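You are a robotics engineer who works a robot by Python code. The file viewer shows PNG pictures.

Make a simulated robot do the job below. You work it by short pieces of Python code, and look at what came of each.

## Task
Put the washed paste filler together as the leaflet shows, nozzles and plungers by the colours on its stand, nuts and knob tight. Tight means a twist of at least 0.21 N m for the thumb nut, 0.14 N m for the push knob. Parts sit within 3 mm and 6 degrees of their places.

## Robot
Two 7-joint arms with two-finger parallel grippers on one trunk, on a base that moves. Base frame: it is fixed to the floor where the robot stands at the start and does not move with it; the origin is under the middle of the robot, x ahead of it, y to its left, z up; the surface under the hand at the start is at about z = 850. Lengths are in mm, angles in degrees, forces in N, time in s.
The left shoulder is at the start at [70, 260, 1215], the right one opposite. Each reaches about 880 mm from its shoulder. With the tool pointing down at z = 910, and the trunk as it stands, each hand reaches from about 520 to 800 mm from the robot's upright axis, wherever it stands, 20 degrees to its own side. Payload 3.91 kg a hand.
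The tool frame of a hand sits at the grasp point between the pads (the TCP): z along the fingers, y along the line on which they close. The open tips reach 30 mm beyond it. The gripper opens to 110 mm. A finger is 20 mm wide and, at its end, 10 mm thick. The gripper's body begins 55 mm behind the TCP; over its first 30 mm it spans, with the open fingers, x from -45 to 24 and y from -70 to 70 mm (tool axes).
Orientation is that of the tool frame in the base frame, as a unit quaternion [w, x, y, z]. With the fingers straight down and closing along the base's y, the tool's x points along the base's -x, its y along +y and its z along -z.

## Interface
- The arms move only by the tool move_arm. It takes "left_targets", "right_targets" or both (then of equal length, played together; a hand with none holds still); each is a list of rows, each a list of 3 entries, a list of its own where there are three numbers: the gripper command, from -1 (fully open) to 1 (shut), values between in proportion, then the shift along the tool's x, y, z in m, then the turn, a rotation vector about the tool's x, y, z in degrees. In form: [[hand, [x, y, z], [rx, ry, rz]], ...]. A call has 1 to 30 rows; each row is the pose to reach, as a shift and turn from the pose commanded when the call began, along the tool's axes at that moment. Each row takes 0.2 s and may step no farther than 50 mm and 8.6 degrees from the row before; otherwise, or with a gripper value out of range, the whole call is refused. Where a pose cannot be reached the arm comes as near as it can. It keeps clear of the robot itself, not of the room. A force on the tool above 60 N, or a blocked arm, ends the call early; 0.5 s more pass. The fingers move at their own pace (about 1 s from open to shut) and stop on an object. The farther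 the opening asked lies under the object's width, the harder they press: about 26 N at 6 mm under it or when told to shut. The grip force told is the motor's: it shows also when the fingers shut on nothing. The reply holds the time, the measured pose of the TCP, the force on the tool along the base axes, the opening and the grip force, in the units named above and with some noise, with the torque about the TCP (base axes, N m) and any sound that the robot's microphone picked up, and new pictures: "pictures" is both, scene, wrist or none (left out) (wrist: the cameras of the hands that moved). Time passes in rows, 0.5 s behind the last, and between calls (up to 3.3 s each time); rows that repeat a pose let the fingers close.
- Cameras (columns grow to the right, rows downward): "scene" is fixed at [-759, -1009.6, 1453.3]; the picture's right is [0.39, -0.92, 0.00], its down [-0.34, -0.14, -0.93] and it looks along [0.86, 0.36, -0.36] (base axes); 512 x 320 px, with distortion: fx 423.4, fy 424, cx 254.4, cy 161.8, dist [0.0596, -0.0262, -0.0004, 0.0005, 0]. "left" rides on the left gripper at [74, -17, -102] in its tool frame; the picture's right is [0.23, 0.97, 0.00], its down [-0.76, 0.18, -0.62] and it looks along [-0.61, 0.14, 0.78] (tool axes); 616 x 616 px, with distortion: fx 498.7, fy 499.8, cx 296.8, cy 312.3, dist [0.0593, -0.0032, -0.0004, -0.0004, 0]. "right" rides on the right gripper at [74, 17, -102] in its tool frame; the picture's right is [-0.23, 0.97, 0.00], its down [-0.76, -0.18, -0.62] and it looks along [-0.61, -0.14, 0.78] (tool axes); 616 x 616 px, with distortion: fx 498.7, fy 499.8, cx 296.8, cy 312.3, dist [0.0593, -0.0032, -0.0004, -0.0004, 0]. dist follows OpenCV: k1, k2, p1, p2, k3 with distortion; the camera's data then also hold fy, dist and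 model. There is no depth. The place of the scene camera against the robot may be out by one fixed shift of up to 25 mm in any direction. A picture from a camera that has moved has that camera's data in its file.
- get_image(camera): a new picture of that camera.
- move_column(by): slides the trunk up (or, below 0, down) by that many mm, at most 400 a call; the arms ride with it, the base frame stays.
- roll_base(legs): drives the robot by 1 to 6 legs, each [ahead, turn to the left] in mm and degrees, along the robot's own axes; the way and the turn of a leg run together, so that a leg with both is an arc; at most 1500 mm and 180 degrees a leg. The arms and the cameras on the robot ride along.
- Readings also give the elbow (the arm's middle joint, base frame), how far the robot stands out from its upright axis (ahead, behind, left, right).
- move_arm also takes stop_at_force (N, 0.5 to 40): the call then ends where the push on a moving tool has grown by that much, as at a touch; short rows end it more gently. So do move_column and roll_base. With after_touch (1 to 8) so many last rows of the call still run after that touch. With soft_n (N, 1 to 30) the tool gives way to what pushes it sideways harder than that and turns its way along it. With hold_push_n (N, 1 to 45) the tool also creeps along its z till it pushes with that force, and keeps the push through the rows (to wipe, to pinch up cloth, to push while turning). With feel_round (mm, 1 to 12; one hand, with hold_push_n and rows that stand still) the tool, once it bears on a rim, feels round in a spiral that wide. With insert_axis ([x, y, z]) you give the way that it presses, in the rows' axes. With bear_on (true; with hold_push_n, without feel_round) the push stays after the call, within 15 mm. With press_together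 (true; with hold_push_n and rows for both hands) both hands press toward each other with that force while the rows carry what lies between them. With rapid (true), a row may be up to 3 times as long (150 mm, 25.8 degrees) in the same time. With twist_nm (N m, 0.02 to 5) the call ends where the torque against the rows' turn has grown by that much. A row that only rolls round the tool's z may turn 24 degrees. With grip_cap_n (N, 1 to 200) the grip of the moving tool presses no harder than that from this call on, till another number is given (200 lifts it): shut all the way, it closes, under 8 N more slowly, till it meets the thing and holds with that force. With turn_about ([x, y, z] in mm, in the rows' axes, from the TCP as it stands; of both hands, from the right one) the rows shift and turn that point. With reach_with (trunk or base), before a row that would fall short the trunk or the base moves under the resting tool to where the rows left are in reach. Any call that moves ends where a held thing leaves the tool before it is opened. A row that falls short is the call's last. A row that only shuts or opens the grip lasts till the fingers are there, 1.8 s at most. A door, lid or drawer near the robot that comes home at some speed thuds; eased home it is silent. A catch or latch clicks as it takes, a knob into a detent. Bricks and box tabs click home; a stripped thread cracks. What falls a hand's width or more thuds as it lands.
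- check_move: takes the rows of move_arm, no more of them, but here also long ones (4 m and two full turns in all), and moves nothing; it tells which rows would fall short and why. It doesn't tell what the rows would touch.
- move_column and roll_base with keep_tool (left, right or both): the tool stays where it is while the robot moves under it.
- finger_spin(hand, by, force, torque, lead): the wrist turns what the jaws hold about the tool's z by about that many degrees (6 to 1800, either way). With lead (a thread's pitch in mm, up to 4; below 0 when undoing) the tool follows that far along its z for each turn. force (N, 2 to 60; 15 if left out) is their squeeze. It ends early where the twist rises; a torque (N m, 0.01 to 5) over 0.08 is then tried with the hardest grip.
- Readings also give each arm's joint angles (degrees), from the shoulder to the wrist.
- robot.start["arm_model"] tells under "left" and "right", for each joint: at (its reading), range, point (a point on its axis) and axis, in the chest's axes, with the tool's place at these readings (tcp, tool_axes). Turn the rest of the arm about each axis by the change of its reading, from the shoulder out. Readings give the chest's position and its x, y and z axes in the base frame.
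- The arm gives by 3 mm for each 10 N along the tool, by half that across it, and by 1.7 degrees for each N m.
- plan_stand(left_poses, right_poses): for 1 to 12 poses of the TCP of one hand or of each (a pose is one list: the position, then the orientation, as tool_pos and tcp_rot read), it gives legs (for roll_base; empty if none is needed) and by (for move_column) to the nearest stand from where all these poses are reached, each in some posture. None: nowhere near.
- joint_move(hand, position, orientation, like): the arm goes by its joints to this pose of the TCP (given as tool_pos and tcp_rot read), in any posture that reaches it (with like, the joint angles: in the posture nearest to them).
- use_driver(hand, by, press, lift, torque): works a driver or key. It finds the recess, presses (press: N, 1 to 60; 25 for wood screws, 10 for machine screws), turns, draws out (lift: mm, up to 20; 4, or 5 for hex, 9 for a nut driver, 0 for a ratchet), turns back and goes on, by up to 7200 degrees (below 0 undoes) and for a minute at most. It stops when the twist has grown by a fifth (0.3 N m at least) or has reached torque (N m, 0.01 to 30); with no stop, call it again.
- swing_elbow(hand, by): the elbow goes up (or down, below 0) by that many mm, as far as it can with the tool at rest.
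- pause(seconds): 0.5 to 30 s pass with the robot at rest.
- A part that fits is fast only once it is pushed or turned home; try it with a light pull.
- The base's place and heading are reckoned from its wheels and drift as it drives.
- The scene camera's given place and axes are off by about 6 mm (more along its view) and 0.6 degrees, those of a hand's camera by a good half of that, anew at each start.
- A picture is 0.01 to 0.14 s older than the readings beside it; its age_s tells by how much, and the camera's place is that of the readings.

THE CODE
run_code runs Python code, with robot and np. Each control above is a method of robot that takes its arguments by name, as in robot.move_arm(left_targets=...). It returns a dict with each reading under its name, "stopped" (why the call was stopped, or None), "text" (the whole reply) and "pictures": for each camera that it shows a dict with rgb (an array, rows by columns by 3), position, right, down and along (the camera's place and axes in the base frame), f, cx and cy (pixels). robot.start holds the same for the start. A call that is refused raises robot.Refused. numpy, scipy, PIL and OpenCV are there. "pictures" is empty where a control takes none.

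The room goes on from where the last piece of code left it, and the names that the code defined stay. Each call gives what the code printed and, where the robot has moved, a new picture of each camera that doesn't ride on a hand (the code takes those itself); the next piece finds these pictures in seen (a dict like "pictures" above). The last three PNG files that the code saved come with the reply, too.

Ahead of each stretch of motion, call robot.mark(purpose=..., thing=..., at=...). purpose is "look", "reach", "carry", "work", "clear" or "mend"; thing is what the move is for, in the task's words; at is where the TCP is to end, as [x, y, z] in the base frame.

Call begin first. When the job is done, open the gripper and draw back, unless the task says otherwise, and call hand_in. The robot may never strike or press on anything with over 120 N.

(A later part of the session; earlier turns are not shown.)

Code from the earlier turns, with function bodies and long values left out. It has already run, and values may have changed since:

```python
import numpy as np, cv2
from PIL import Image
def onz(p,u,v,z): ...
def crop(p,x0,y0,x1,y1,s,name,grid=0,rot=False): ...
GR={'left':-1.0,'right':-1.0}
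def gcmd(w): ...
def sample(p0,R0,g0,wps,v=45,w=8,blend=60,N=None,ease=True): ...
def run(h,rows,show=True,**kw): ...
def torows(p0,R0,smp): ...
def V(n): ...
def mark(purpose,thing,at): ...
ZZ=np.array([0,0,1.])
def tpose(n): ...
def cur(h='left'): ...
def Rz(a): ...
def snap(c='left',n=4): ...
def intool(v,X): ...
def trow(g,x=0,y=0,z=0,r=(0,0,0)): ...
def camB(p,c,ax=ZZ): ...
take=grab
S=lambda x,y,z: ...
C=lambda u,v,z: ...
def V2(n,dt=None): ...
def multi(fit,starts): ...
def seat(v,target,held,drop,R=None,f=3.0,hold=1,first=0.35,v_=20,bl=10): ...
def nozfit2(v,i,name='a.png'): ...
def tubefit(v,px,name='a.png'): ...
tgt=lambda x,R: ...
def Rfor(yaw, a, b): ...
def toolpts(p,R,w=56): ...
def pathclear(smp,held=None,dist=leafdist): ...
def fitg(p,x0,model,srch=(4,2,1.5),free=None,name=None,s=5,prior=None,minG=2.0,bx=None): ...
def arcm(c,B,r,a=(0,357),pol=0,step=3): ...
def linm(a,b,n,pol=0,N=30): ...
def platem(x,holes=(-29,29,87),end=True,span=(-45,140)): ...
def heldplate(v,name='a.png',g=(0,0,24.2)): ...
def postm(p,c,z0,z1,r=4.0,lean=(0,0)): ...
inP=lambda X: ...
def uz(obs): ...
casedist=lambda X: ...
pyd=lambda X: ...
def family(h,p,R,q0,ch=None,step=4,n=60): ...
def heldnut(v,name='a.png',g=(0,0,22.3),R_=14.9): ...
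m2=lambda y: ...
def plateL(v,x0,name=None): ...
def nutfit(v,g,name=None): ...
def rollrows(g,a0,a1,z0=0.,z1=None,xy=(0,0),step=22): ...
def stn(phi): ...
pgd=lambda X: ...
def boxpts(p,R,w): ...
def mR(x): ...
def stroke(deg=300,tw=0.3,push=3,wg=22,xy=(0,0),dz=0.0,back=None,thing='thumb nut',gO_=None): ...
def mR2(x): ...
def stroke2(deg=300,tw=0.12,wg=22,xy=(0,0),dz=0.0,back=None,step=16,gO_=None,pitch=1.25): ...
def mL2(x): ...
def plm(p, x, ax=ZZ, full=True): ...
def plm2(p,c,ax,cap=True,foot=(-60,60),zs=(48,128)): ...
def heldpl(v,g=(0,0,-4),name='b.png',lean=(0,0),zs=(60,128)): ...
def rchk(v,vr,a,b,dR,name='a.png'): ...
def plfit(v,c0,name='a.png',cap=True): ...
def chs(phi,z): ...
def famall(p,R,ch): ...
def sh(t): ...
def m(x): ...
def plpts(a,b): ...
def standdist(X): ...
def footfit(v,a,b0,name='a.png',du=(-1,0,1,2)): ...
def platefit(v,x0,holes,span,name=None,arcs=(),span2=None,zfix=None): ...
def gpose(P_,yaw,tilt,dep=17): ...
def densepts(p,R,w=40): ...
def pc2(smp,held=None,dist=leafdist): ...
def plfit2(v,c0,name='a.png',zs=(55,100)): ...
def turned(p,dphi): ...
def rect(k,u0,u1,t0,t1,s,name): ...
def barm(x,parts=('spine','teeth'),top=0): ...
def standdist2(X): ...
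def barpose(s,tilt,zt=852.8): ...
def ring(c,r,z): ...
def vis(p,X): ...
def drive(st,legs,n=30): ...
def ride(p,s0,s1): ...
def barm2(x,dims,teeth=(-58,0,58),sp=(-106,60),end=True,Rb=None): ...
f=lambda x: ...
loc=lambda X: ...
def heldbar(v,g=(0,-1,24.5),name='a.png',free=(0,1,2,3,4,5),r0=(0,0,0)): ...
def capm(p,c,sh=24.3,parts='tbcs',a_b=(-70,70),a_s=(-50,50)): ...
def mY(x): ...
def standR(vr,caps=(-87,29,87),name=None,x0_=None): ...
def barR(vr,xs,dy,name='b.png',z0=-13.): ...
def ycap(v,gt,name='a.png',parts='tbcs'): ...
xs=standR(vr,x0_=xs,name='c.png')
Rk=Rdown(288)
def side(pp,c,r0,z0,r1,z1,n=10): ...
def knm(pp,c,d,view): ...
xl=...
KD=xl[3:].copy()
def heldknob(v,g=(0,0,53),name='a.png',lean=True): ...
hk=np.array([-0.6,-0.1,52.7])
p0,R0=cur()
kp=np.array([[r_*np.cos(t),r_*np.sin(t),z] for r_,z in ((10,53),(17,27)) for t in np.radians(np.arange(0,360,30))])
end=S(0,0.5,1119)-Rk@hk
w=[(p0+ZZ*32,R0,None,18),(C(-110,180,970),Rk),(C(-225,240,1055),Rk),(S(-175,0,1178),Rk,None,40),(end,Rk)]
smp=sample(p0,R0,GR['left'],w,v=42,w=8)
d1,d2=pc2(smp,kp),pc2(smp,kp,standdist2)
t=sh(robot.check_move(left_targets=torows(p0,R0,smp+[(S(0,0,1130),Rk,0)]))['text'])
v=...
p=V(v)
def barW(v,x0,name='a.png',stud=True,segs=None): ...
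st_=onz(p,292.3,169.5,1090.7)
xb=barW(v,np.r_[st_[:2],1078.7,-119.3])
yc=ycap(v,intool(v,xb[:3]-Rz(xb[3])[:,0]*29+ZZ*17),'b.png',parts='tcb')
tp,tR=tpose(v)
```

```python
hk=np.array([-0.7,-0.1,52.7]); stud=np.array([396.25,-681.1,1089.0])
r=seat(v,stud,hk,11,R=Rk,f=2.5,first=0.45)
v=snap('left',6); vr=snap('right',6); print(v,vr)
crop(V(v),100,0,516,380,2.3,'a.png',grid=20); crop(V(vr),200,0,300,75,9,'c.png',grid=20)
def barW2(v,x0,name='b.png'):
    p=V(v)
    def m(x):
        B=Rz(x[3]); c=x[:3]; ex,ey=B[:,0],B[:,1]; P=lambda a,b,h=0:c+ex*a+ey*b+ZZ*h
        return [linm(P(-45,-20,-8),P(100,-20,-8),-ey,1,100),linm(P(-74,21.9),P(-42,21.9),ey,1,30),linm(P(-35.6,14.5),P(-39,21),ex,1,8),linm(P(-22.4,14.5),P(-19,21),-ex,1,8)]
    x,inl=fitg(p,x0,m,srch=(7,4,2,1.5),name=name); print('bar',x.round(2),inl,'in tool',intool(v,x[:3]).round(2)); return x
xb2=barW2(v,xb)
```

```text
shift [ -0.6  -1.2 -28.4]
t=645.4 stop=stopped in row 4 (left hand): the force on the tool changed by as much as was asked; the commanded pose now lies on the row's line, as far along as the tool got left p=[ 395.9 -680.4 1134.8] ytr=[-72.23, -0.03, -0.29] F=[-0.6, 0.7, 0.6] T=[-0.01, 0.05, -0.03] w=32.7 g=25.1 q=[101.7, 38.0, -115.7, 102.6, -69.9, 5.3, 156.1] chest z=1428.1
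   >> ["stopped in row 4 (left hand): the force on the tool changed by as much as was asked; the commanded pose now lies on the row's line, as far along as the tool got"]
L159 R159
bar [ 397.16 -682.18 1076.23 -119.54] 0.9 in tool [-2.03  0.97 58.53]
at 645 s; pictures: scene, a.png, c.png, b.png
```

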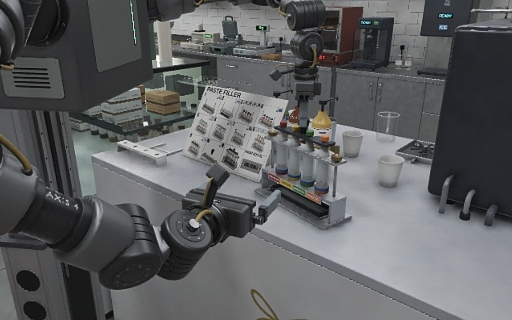

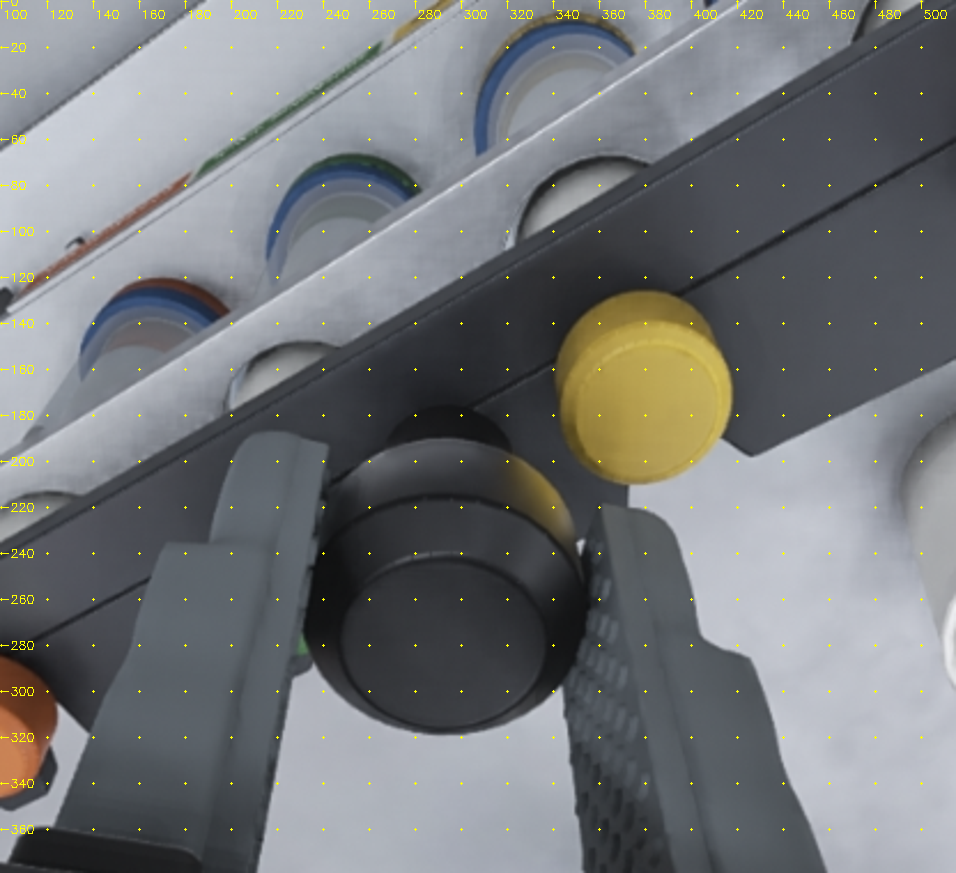

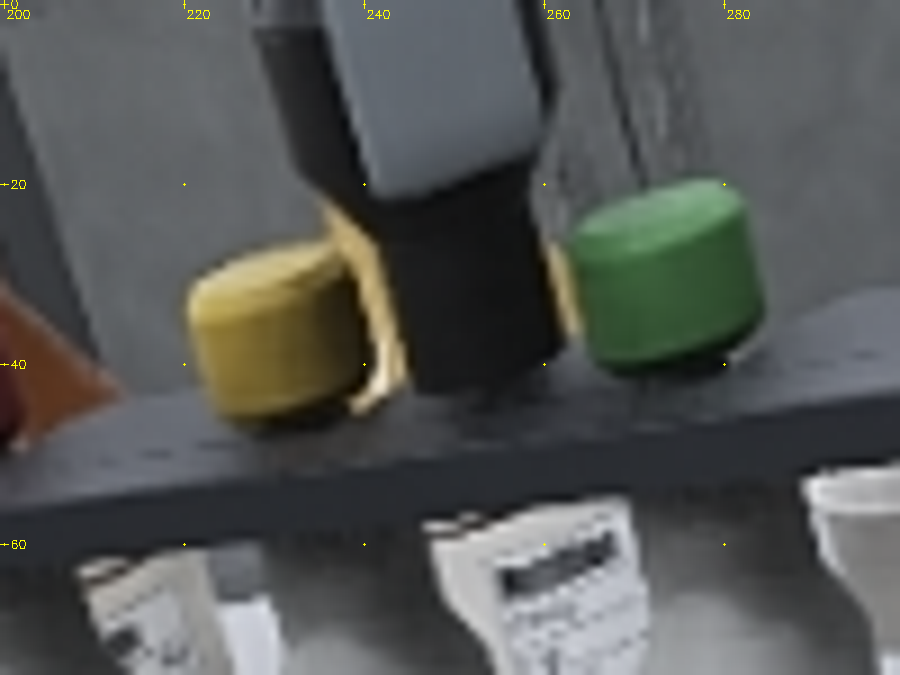

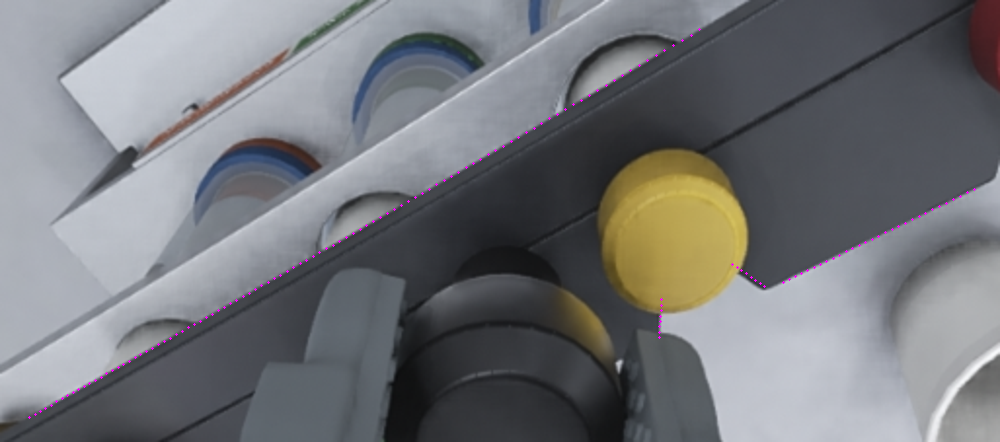

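```python
g=GR['left']
rows=[trow(g,-0.8,0.6,0)]+rollrows(g,0,310,xy=(-0.8,0.6),step=20)
print(len(rows), robot.check_move(left_targets=rows)['text'][:200])
mark('work','push knob',[396.5,-681.3,1130])
r=run('left',rows,hold_push_n=3,twist_nm=0.1,turn_about=[-0.7,-0.1,0])
v=snap('left',6); vr=snap('right',6); print(v,vr)
crop(V(v),100,0,516,380,2.3,'a.png',grid=20); crop(V(vr),160,0,360,90,5,'c.png',grid=20)
hk2=heldknob(v,g=hk,name=None)
```

```text
18 every row is in reach
t=649.6 stop=None left p=[ 396.2 -680.2 1133.7] ytr=[-22.57, -0.33, -0.11] F=[-1.2, 1.0, 3.2] T=[0.05, 0.13, 0.01] w=32.7 g=25.8 q=[113.2, 31.2, -138.3, 104.5, -50.7, 11.0, -149.0] chest z=1427.6
L160 R160
knob base in tool, lean % [-0.77 -0.2  52.7  -0.44  0.36] 0.81
at 650 s; pictures: scene, a.png, c.png
```

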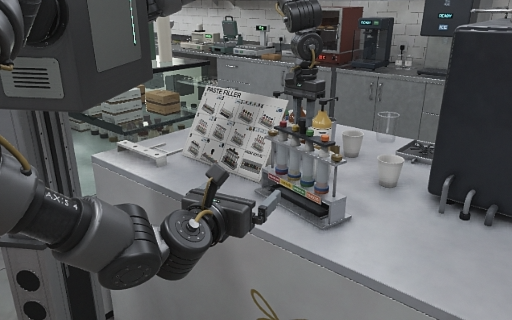

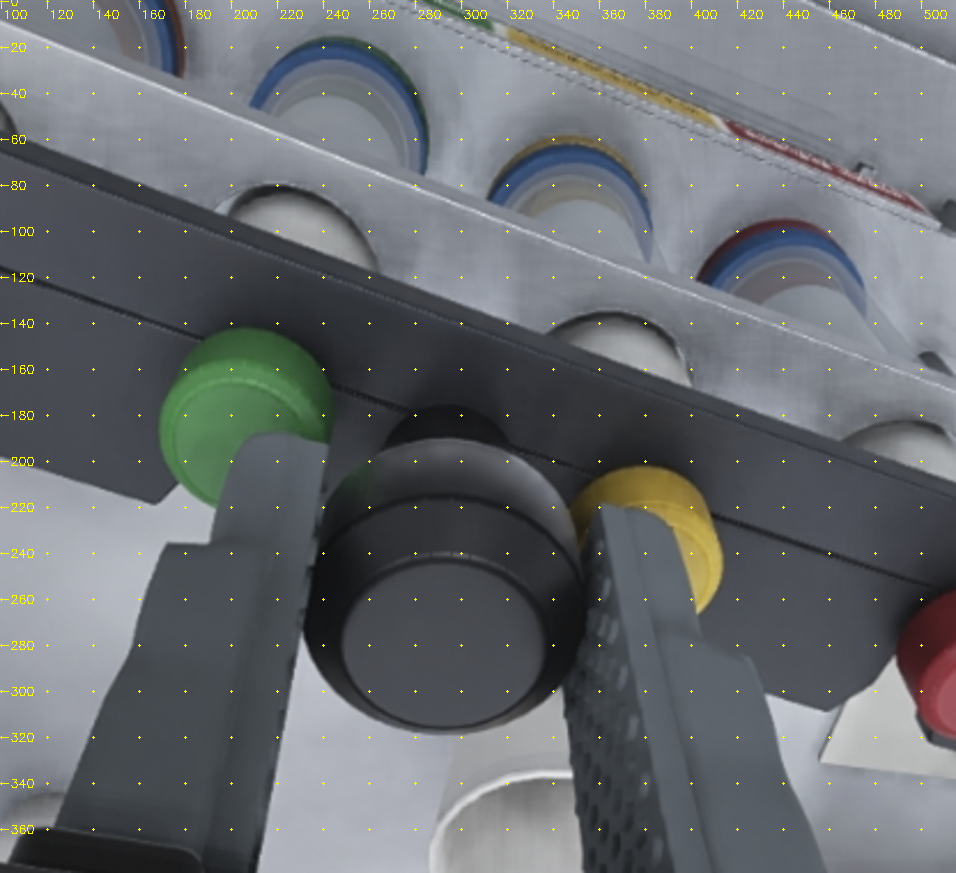

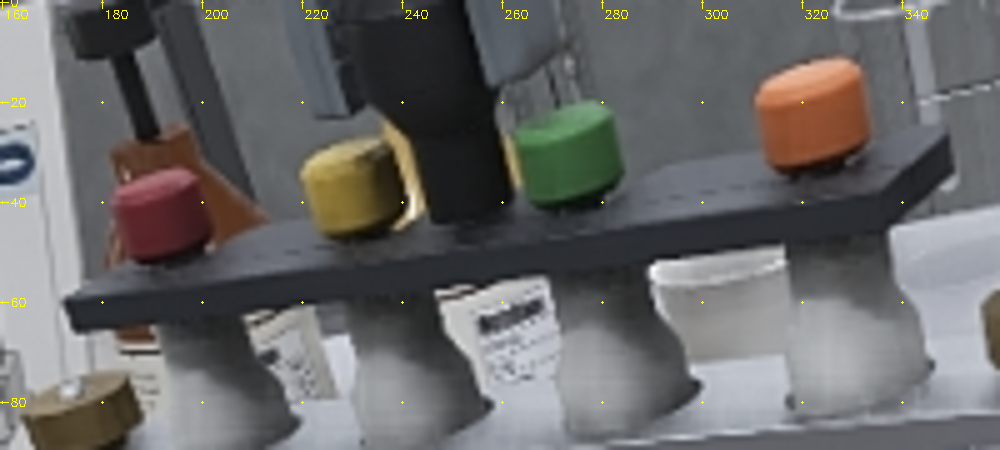

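```python
def barW3(v,x0,name='b.png'):
    p=V(v)
    def m(x):
        B=Rz(x[3]); c=x[:3]; ex,ey=B[:,0],B[:,1]; P=lambda a,b,h=0:c+ex*a+ey*b+ZZ*h
        return [linm(P(-100,-20,-8),P(75,-20,-8),-ey,1,120),linm(P(42,21.9),P(74,21.9),ey,1,30),linm(P(-74,21.9),P(-62,21.9),ey,1,15),linm(P(35.6,14.5),P(39,21),-ex,1,8),linm(P(-80.4,14.5),P(-77,21),-ex,1,8)]
    x,inl=fitg(p,x0,m,srch=(7,4,2,1.5),name=name); 
    def m2(y):
        B=Rz(y[3]); c=y[:3]; ex,ey=B[:,0],B[:,1]
        return [linm(c-ex*100-ey*22.66,c+ex*80-ey*22.66,-ey,0,120)]+[arcm(c+ex*h,B,16.39,(-135,-45)) for h in (-29,29)]
    y,inl2=fitg(p,np.r_[x[:2],x[2]-38,-119.3],m2,srch=(5,3,1.5),free=[0,1,3])
    print('bar',x.round(2),inl,'in tool',intool(v,x[:3]).round(2),'| rel. plate',(Rz(y[3]).T@(x[:3]-y[:3])).round(2),round(x[3]-y[3],2),inl2); return x
xb3=barW3(v,xb2); print('gap',intool(v,xb3[:3])[2]-hk2[2])
```

```text
bar [ 398.21 -680.7  1075.86 -119.3 ] 0.9 in tool [-2.73  0.37 58.06] | rel. plate [-0.39  1.92 38.  ] -0.14 0.46
gap 5.3551249242838
at 650 s; pictures: b.png
```

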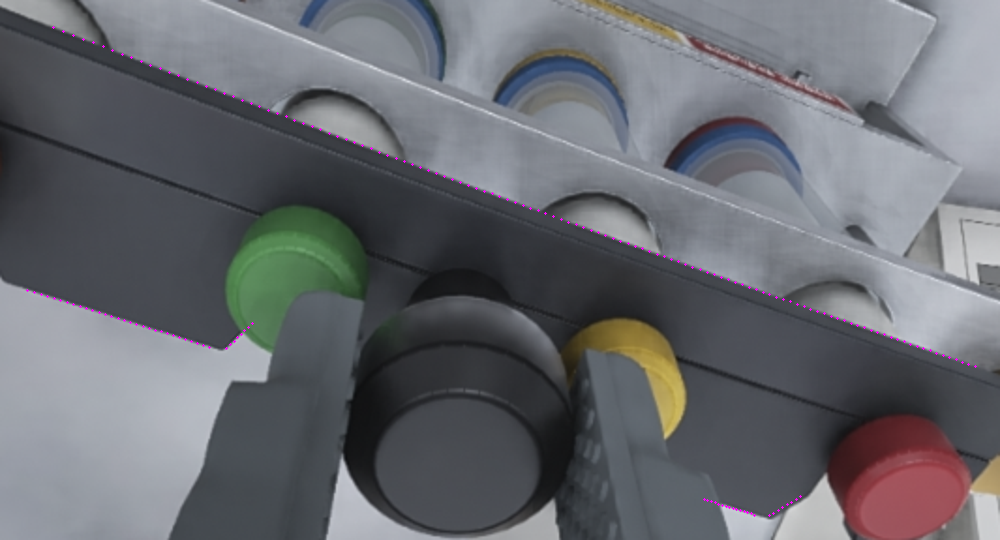

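```python
ims=[]
for k in ('R158','R159','R160'):
    a_=np.asarray(V(k)['rgb']).astype(float); a_=np.clip((a_/255)**0.6*255,0,255).astype(np.uint8)
    crop(a_,232,15,272,60,11,'a.png',grid=10); ims.append(np.array(Image.open('a.png')))
Image.fromarray(np.hstack(ims)).save('a.png')
xs=standR('R158',x0_=xs); barR('R158',xs,1.0,z0=-17.5)
xs2=standR('R160',x0_=xs); barR('R160',xs2,1.0,z0=-17.5,name='c.png')
```

```text
stand(R) [ 391.85 -680.75 1039.71 -119.89   56.88] 0.56
bar(R): dx, top rel. cap top, slope % [ -0.26 -16.66   0.57] 0.56
stand(R) [ 393.35 -681.3  1040.38 -119.35   57.5 ] 0.58
bar(R): dx, top rel. cap top, slope % [ -0.53 -16.23   0.03] 0.49
at 650 s; pictures: a.png, b.png, c.png
```

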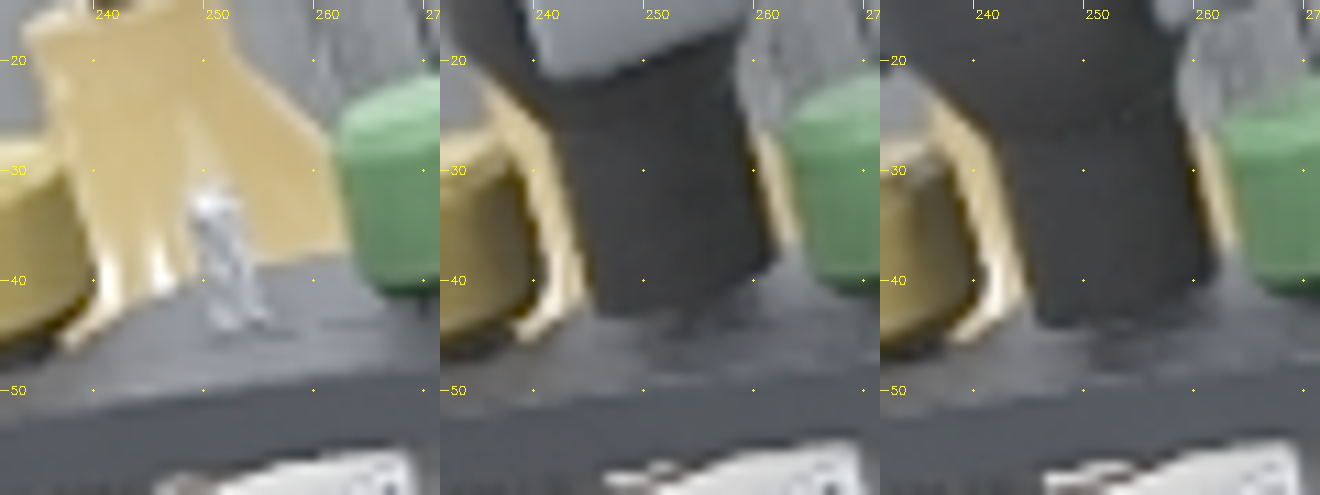

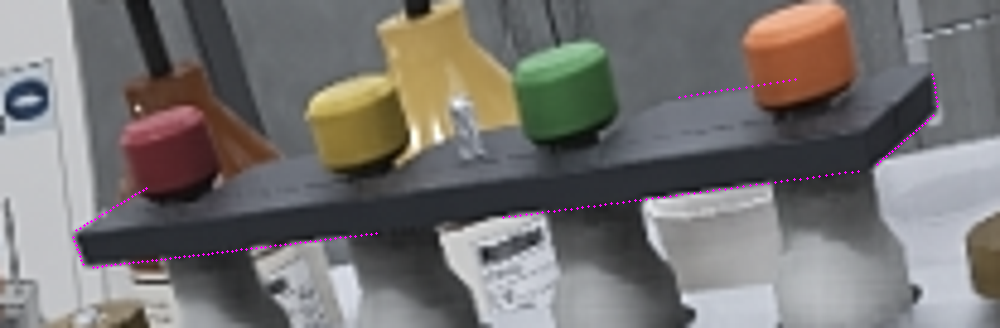

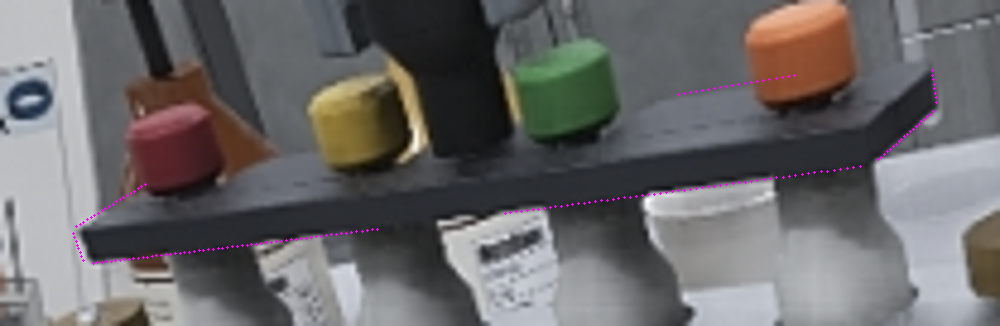

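```python
gKo=gcmd(45)
r=stroke2(295,tw=0.08,wg=28.5,dz=-2.0,back=300,step=16,gO_=gKo,pitch=1.0,xy=(-0.5,0))
v=snap('left',6); vr=snap('right',6); print(v,vr)
hk2=heldknob(v,g=(-0.3,0,53.5),name=None)
a_=np.clip((np.asarray(V(vr)['rgb'])/255)**0.6*255,0,255).astype(np.uint8); crop(a_,160,0,360,90,5,'c.png',grid=20); crop(a_,232,15,272,60,11,'b.png',grid=10)
crop(V(v),100,0,516,380,2.3,'a.png',grid=20)
```

```text
t=653.8 stop=None left p=[ 397.3 -680.3 1134.3] ytr=[-82.17, -0.22, -0.34] F=[-1.0, -0.6, 0.4] T=[0.0, -0.03, -0.04] w=32.6 g=16.8 q=[100.1, 38.6, -112.4, 101.9, -72.5, 4.8, 145.4] chest z=1425.6
t=658.6 stop=None left p=[ 397.2 -681.4 1135.5] ytr=[-17.43, -0.16, 0.01] F=[-0.1, -0.1, 0.3] T=[0.05, -0.02, 0.02] w=32.6 g=17.0 q=[107.2, 35.5, -125.6, 103.2, -62.2, 8.3, -147.2] chest z=1425.7
L161 R161
knob base in tool, lean % [ 1.16 -0.14 53.69 -0.41  0.53] 0.79
at 659 s; pictures: scene, c.png, b.png, a.png
```

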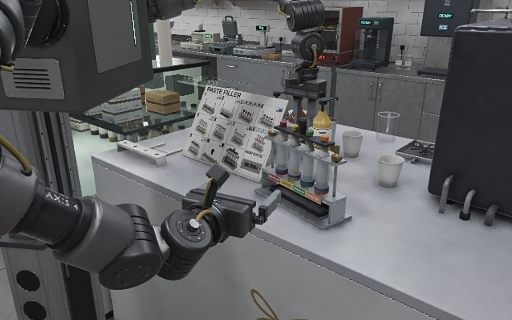

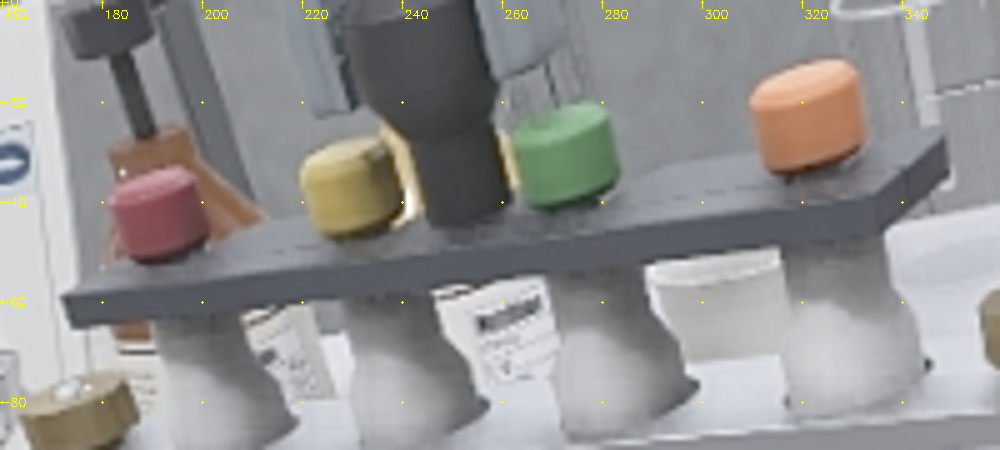

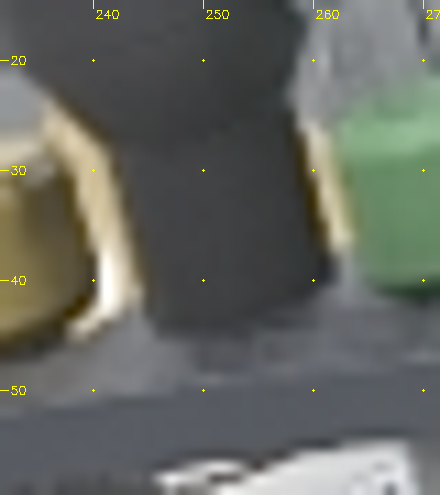

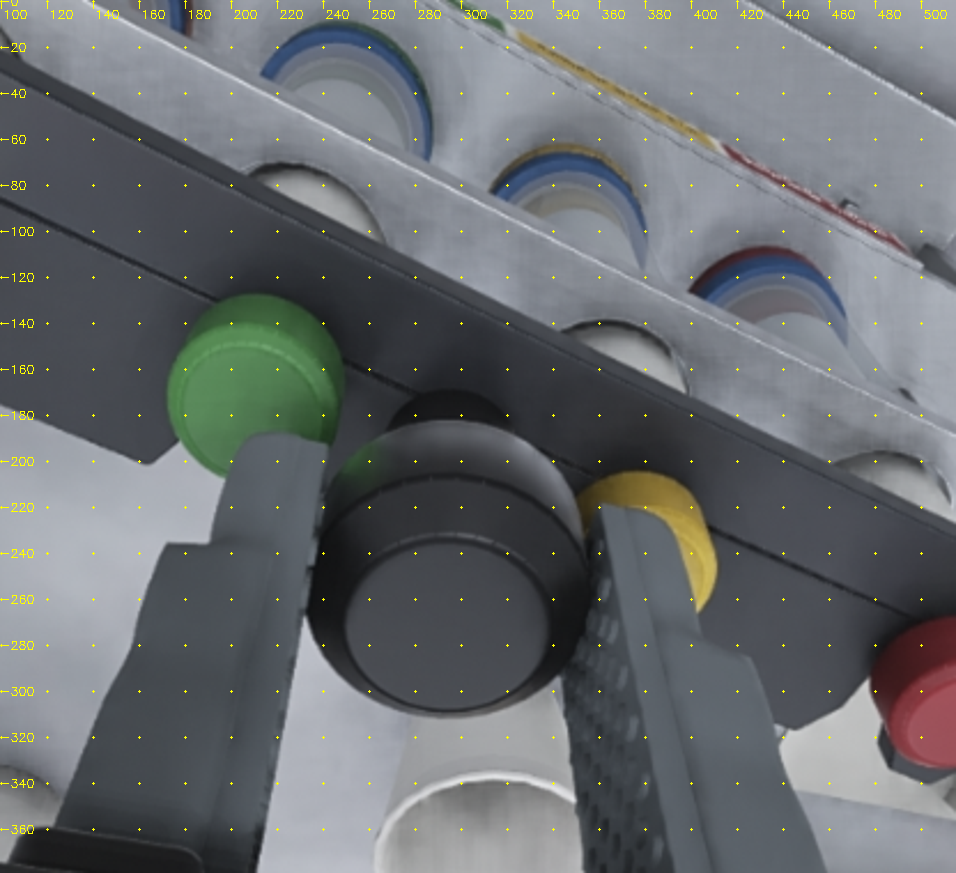

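```python
def status(v,hk_,name='a.png'):
    p=V(v); tp,tR=tpose(v); kb=tp+tR@hk_[:3]
    def m2(y):
        B=Rz(y[3]); c=y[:3]; ex,ey=B[:,0],B[:,1]
        return [linm(c-ex*110-ey*22.66,c+ex*75-ey*22.66,-ey,0,150)]+[arcm(c+ex*h,B,16.39,(-125,-55)) for h in (-87,-29,29)]
    y,inl2=multi(lambda s:fitg(p,s,m2,srch=(3,2,1.5),free=[0,1,3]),[np.r_[S(0,d,1039.0),-119.3] for d in (-2,-1,0,1,2)])
    y,inl2=fitg(p,y,m2,srch=(1.5,),free=[0,1,3],name=name)
    def m(x):
        B=Rz(x[3]); c=x[:3]; ex,ey=B[:,0],B[:,1]; P=lambda a,b,h=0:c+ex*a+ey*b+ZZ*h
        return [linm(P(-100,-20,-8),P(70,-20,-8),-ey,1,120),linm(P(42,21.9),P(70,21.9),ey,1,30),linm(P(35.6,14.5),P(39,21),-ex,1,8),linm(P(-80.4,14.5),P(-77,21),-ex,1,8)]
    x,inl=fitg(p,np.r_[kb[:2],1078.5,-119.8],m,srch=(7,4,2,1.5),free=[0,1,3])
    B=Rz(y[3]); print('plate',y.round(2),inl2,'| knob rel',(B.T@(kb-y[:3])).round(2),'| bar rel',(B.T@(x[:3]-y[:3])).round(2),'yaw',round(x[3]-y[3],2),inl,'| TCP rel',(B.T@(tp-y[:3])).round(2))
    return y
yp=status('L160',np.array([-0.77,-0.2,52.7]),None); yp=status(v,hk2)
```

```text
plate [ 395.03 -680.52 1039.   -119.14] 0.73 | knob rel [-0.62  1.01 42.23] | bar rel [-1.14  2.03 39.5 ] yaw -0.16 0.73 | TCP rel [-0.87  0.51 94.94]
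plate [ 396.65 -681.24 1039.   -119.06] 0.71 | knob rel [ 0.62 -0.47 43.31] | bar rel [-1.11  1.05 39.5 ] yaw -0.89 0.9 | TCP rel [ 0.22  0.78 96.99]
at 659 s; pictures: a.png
```

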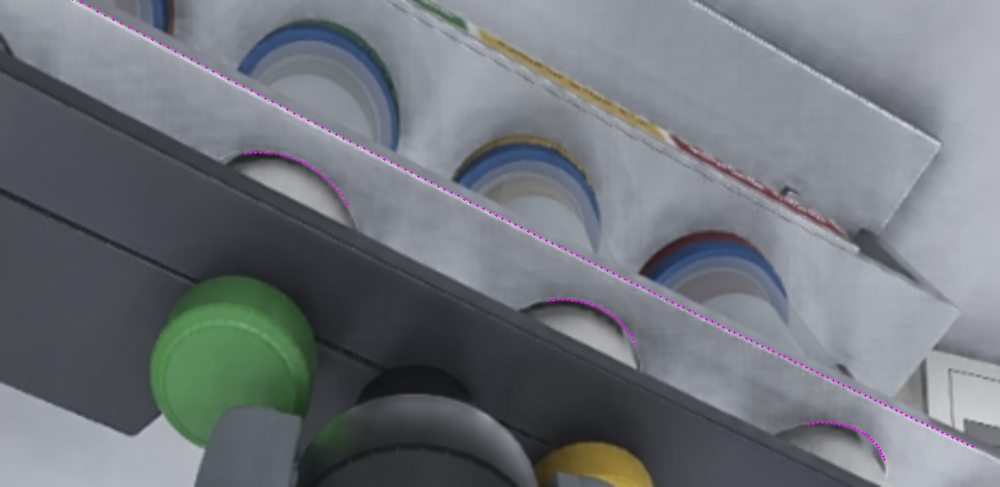

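```python
def kstroke(back,deg,step,tw,dz=0.0,wg=28.5,xy=(0,0)):
    g=gcmd(wg)
    rows=[trow(gKo)]+rollrows(gKo,0,-back,0,dz,xy=xy,step=23.5); rows+=[[g]+rows[-1][1:]]
    t=robot.check_move(left_targets=rows)['text']
    if 'every row' not in t: print(t); return
    run('left',rows); v=snap('left',4); h=heldknob(v,g=(0,0,53.5),name=None,lean=False)
    rows=rollrows(g,0,deg,0,deg/360,step=step); print(len(rows))
    return run('left',rows,twist_nm=tw,turn_about=[float(np.clip(h[0],-2.5,2.5)),0,0])
r=kstroke(300,300,11.5,0.08,dz=0.0)
v=snap('left',6); vr=snap('right',6); print(v,vr)
hk2=heldknob(v,g=(0.3,0,53.5),name=None)
a_=np.clip((np.asarray(V(vr)['rgb'])/255)**0.6*255,0,255).astype(np.uint8); crop(a_,160,0,360,90,5,'c.png',grid=20); crop(a_,232,15,272,60,11,'b.png',grid=10)
crop(V(v),100,0,516,380,2.3,'a.png',grid=20)
```

```text
t=663.6 stop=None left p=[ 398.3 -680.4 1136.3] ytr=[-77.31, 0.25, -0.29] F=[0.4, -1.3, -0.3] T=[-0.1, -0.05, -0.03] w=32.7 g=16.6 q=[101.6, 38.3, -115.2, 102.5, -70.3, 5.1, 150.8] chest z=1426.3
knob base in tool, lean % [ 2.13 -0.25 54.98  0.    0.  ] 0.76
28
t=669.6 stop=None left p=[ 397.8 -678.9 1135. ] ytr=[-17.62, -0.49, 0.03] F=[-1.0, -1.6, 2.7] T=[0.0, 0.04, 0.0] w=32.7 g=16.6 q=[108.0, 35.5, -127.3, 103.6, -60.6, 8.6, -147.2] chest z=1427.7
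L163 R163
knob base in tool, lean % [ 2.05 -0.29 54.96 -0.31  0.09] 0.77
at 670 s; pictures: scene, c.png, b.png, a.png
```

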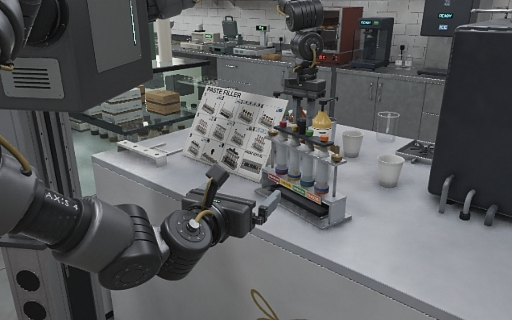

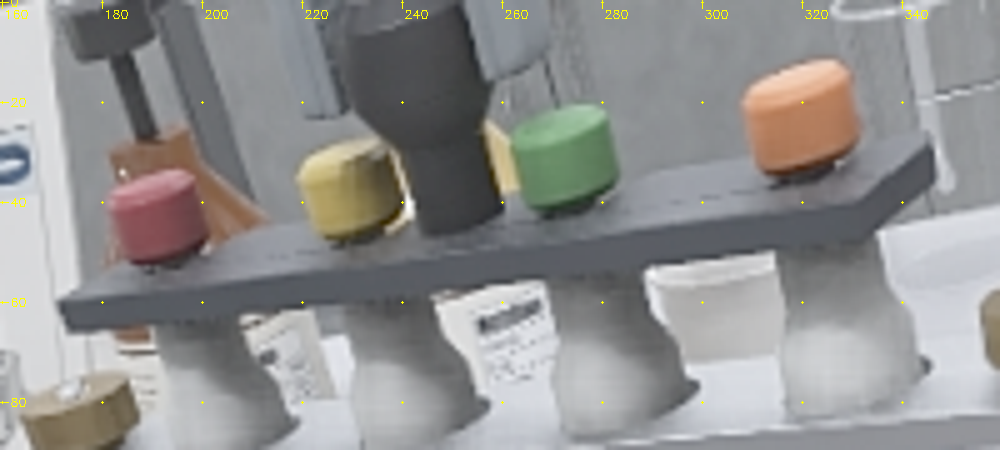

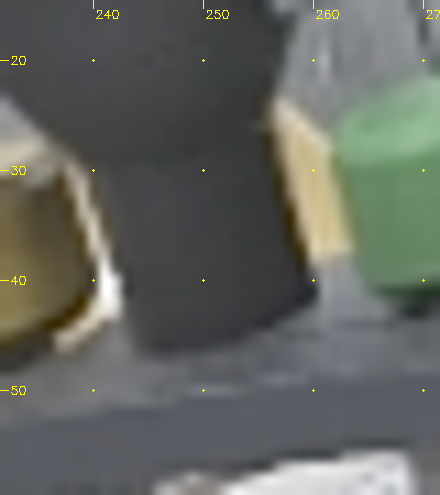

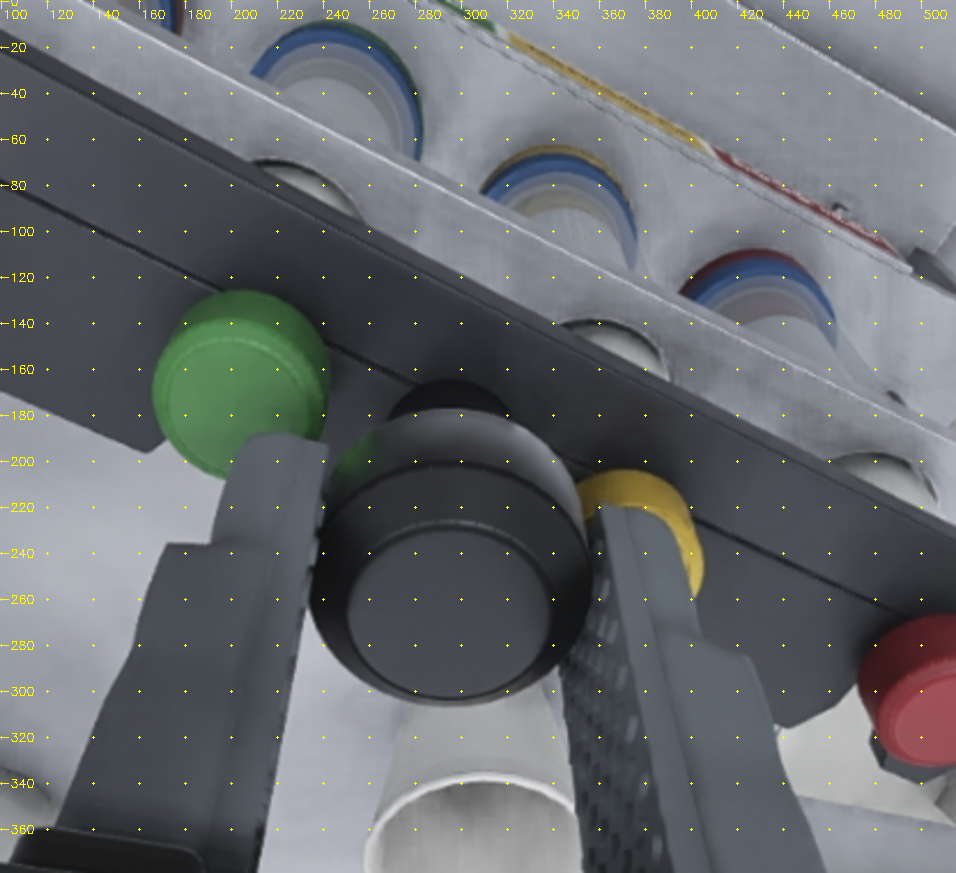

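```python
yp=status(v,hk2)
xs2=standR(vr,x0_=xs); barR(vr,xs2,-1.0,z0=-17,name='c.png')
```

```text
plate [ 395.79 -680.37 1039.   -119.58] 0.73 | knob rel [-1.68 -1.56 40.93] | bar rel [-1.77 -0.51 39.5 ] yaw -1.5 0.73 | TCP rel [-2.46  0.85 95.87]
stand(R) [ 396.38 -680.03 1039.62 -120.06   57.66] 0.53
bar(R): dx, top rel. cap top, slope % [ -1.16 -16.29  -0.02] 0.51
at 670 s; pictures: a.png, c.png
```

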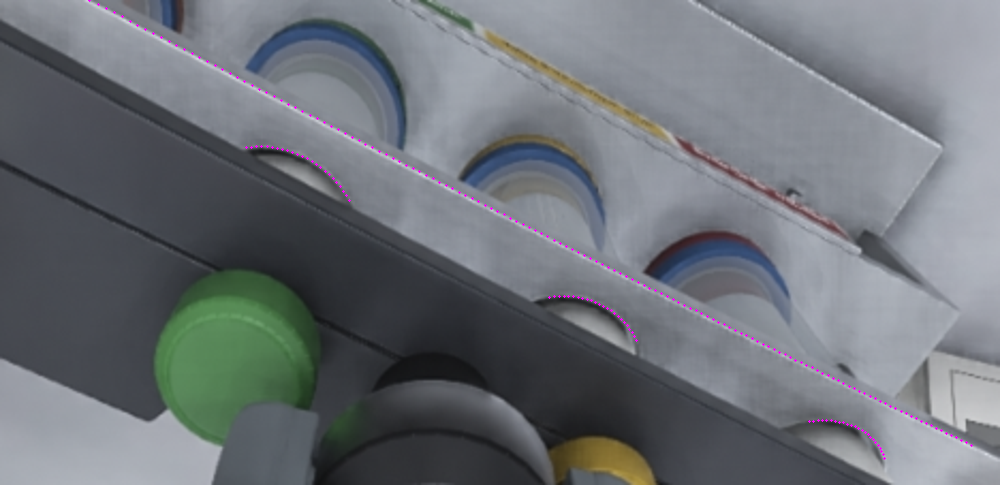

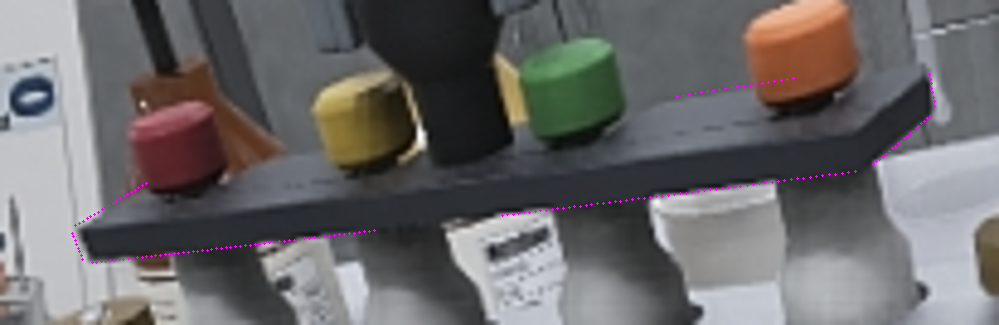

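```python
g=gcmd(26)
rows=[trow(gKo)]+rollrows(gKo,0,-300,0,1.0,step=23.5); rows+=[[g]+rows[-1][1:]]
print(sh(robot.check_move(left_targets=rows)['text']))
r=run('left',rows,grip_cap_n=10); v=snap('left',6); h=heldknob(v,g=(1.5,0,54.5),name='a.png',lean=False)
crop(V(v),100,0,516,380,2.3,'b.png',grid=20)
def status2(v,hk_,name='c.png'):
    p=V(v); tp,tR=tpose(v); kb=tp+tR@hk_[:3]
    def m2(y):
        B=Rz(y[3]); c=y[:3]; ex,ey=B[:,0],B[:,1]
        return [linm(c-ex*45-ey*22.66,c+ex*110-ey*22.66,-ey,0,150)]+[arcm(c+ex*h,B,16.39,(-130,-65)) for h in (-29,29,87)]
    y,inl2=multi(lambda s:fitg(p,s,m2,srch=(3,2,1.5),free=[0,1,3]),[np.r_[S(e,d,1039.0),-119.3] for d in (-2,-1,0,1,2) for e in (-1.5,0,1.5)])
    y,inl2=fitg(p,y,m2,srch=(1.5,),free=[0,1,3],name=name)
    B=Rz(y[3]); print('plate',y.round(2),inl2,'| knob rel',(B.T@(kb-y[:3])).round(2),'| TCP rel',(B.T@(tp-y[:3])).round(2)); return y,B.T@(kb-y[:3])
yp,krel=status2(v,h)
```

```text
ok
t=674.4 stop=None left p=[ 398.1 -679.6 1133.4] ytr=[-77.23, -0.14, -0.24] F=[-2.1, -1.8, 1.5] T=[-0.01, 0.02, -0.01] w=32.9 g=9.3 q=[100.6, 38.6, -113.7, 102.2, -71.5, 4.8, 150.4] chest z=1425.9
knob base in tool, lean % [ 2.38 -0.16 53.34  0.    0.  ] 0.75
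plate [ 396.17 -679.81 1039.   -119.15] 0.91 | knob rel [-2.7  -0.64 41.31] | TCP rel [-1.09  1.32 94.64]
at 674 s; pictures: scene, a.png, b.png, c.png
```

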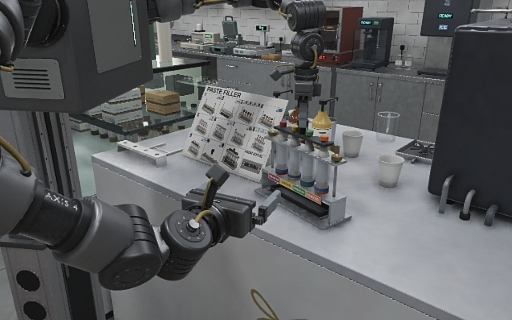

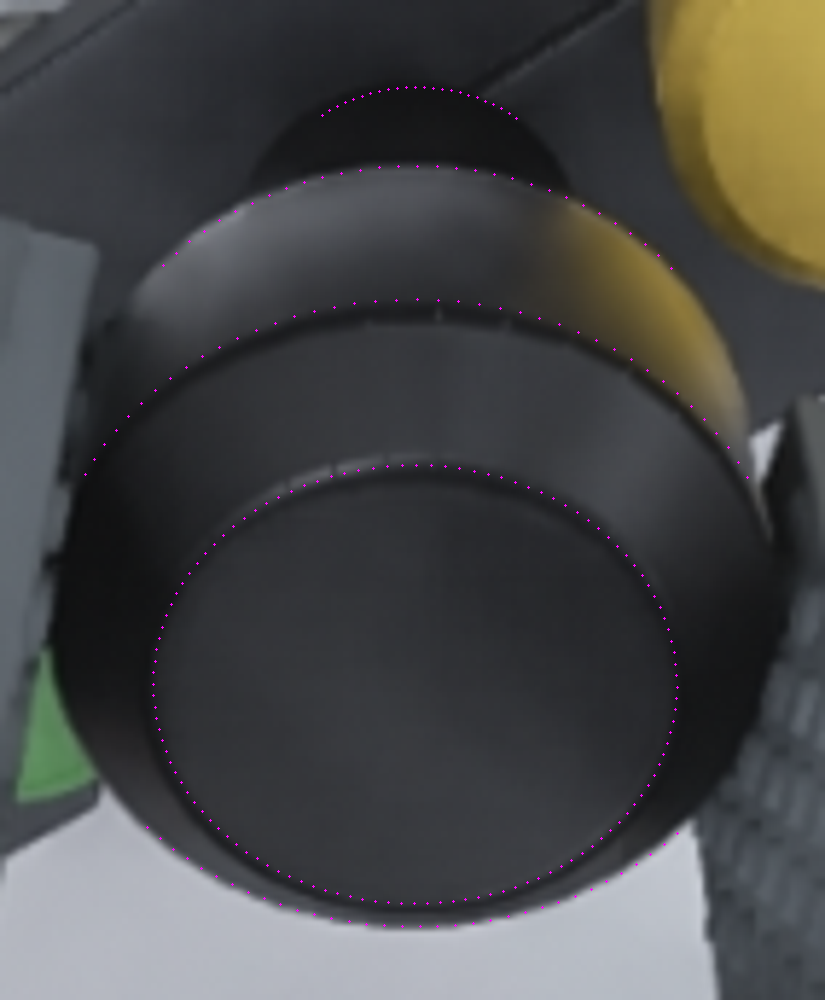

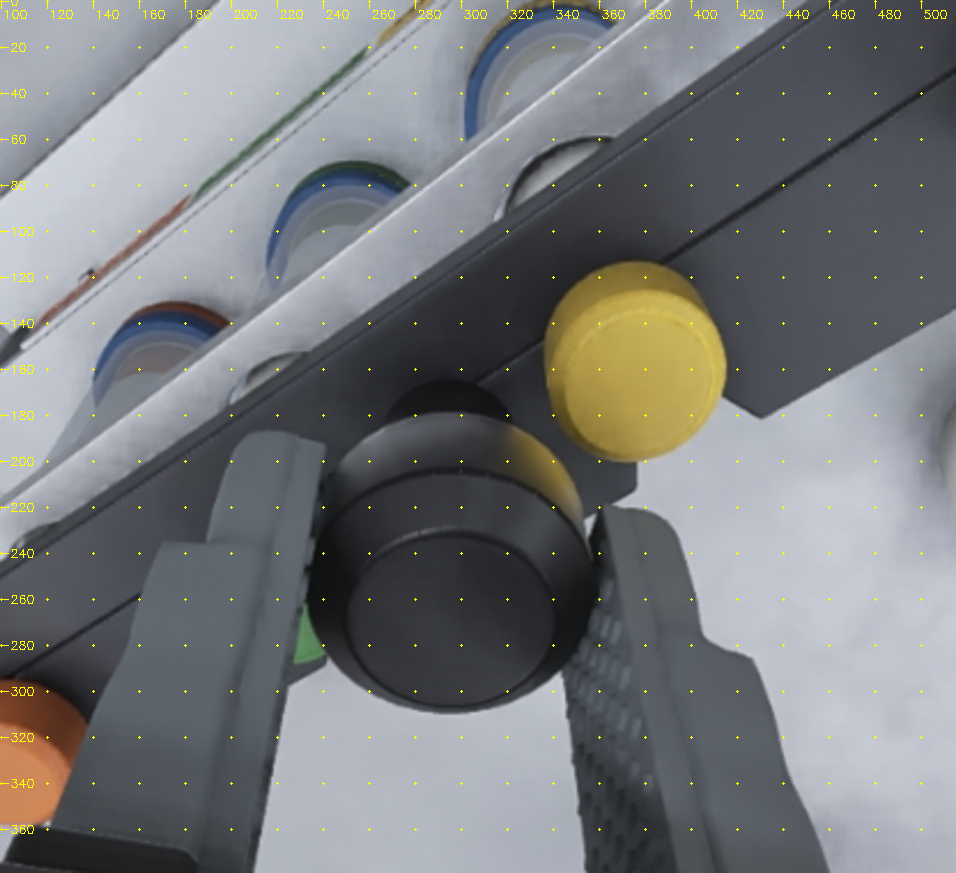

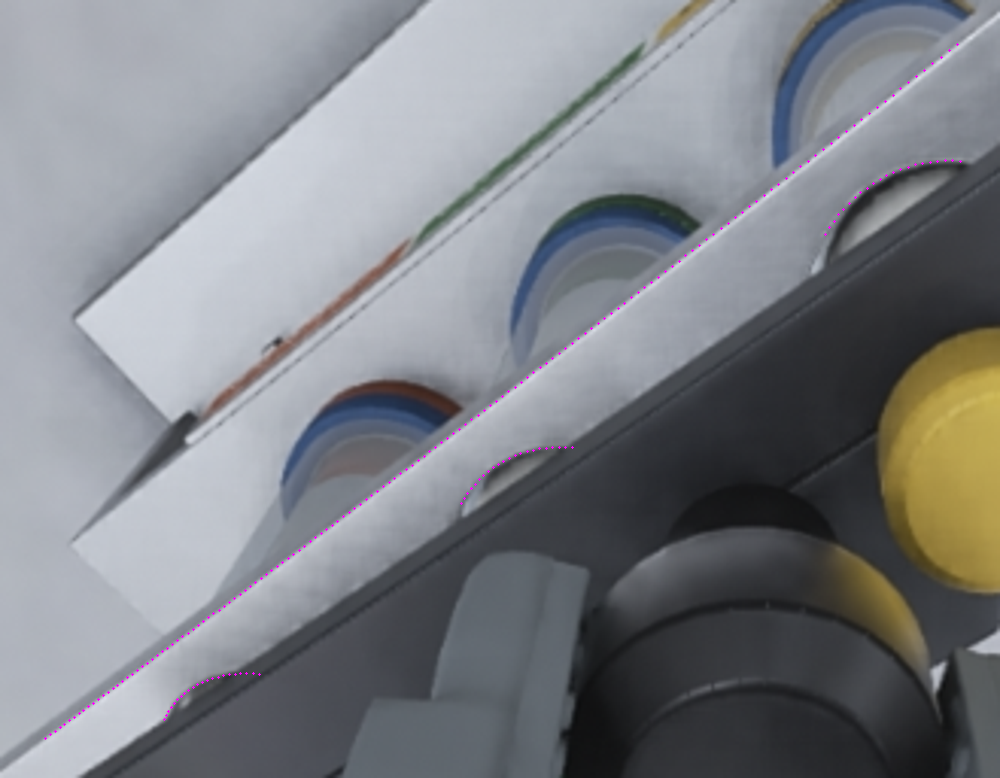

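```python
p0,R0=cur(); dW=Rz(-119.2)@np.array([3.5,1.6,0]); dT=R0.T@dW; print(dT)
rows=rollrows(g,0,300,0,300/360,step=11.5)
for i,r_ in enumerate(rows):
    k=min(1,(i+1)/4); r_[1][0]=float(dT[0]*k/1000); r_[1][1]=float(dT[1]*k/1000)
r=run('left',rows,twist_nm=0.08,turn_about=[2.38,-0.16,0]); print(r['text'][-120:])
v=snap('left',6); vr=snap('right',6); print(v,vr)
hk2=heldknob(v,g=(2.3,0,53.5),name=None)
a_=np.clip((np.asarray(V(vr)['rgb'])/255)**0.6*255,0,255).astype(np.uint8); crop(a_,160,0,360,90,5,'c.png',grid=20); crop(a_,232,15,272,60,11,'b.png',grid=10)
crop(V(v),100,0,516,380,2.3,'a.png',grid=20)
```

```text
[-3.67218633 -1.15109977 -0.00410578]
t=678.0 stop=stopped in row 16 (left hand): the torque grew by the amount asked; the commanded pose is now the measured one left p=[ 395.3 -680.1 1133.6] ytr=[125.37, 0.23, 0.02] F=[-0.1, -0.2, 0.3] T=[-0.05, 0.02, -0.09] w=32.7 g=8.6 q=[107.6, 35.1, -127.1, 103.7, -60.8, 8.1, -3.7] chest z=1427.2
   >> ['stopped in row 16 (left hand): the torque grew by the amount asked; the commanded pose is now the measured one']
so far: 2
stopped in row 16 (left hand): the torque grew by the amount asked; the commanded pose is now the measured one
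L165 R165
knob base in tool, lean % [-0.06  0.11 55.76  0.74  0.11] 0.73
at 678 s; pictures: scene, c.png, b.png, a.png
```

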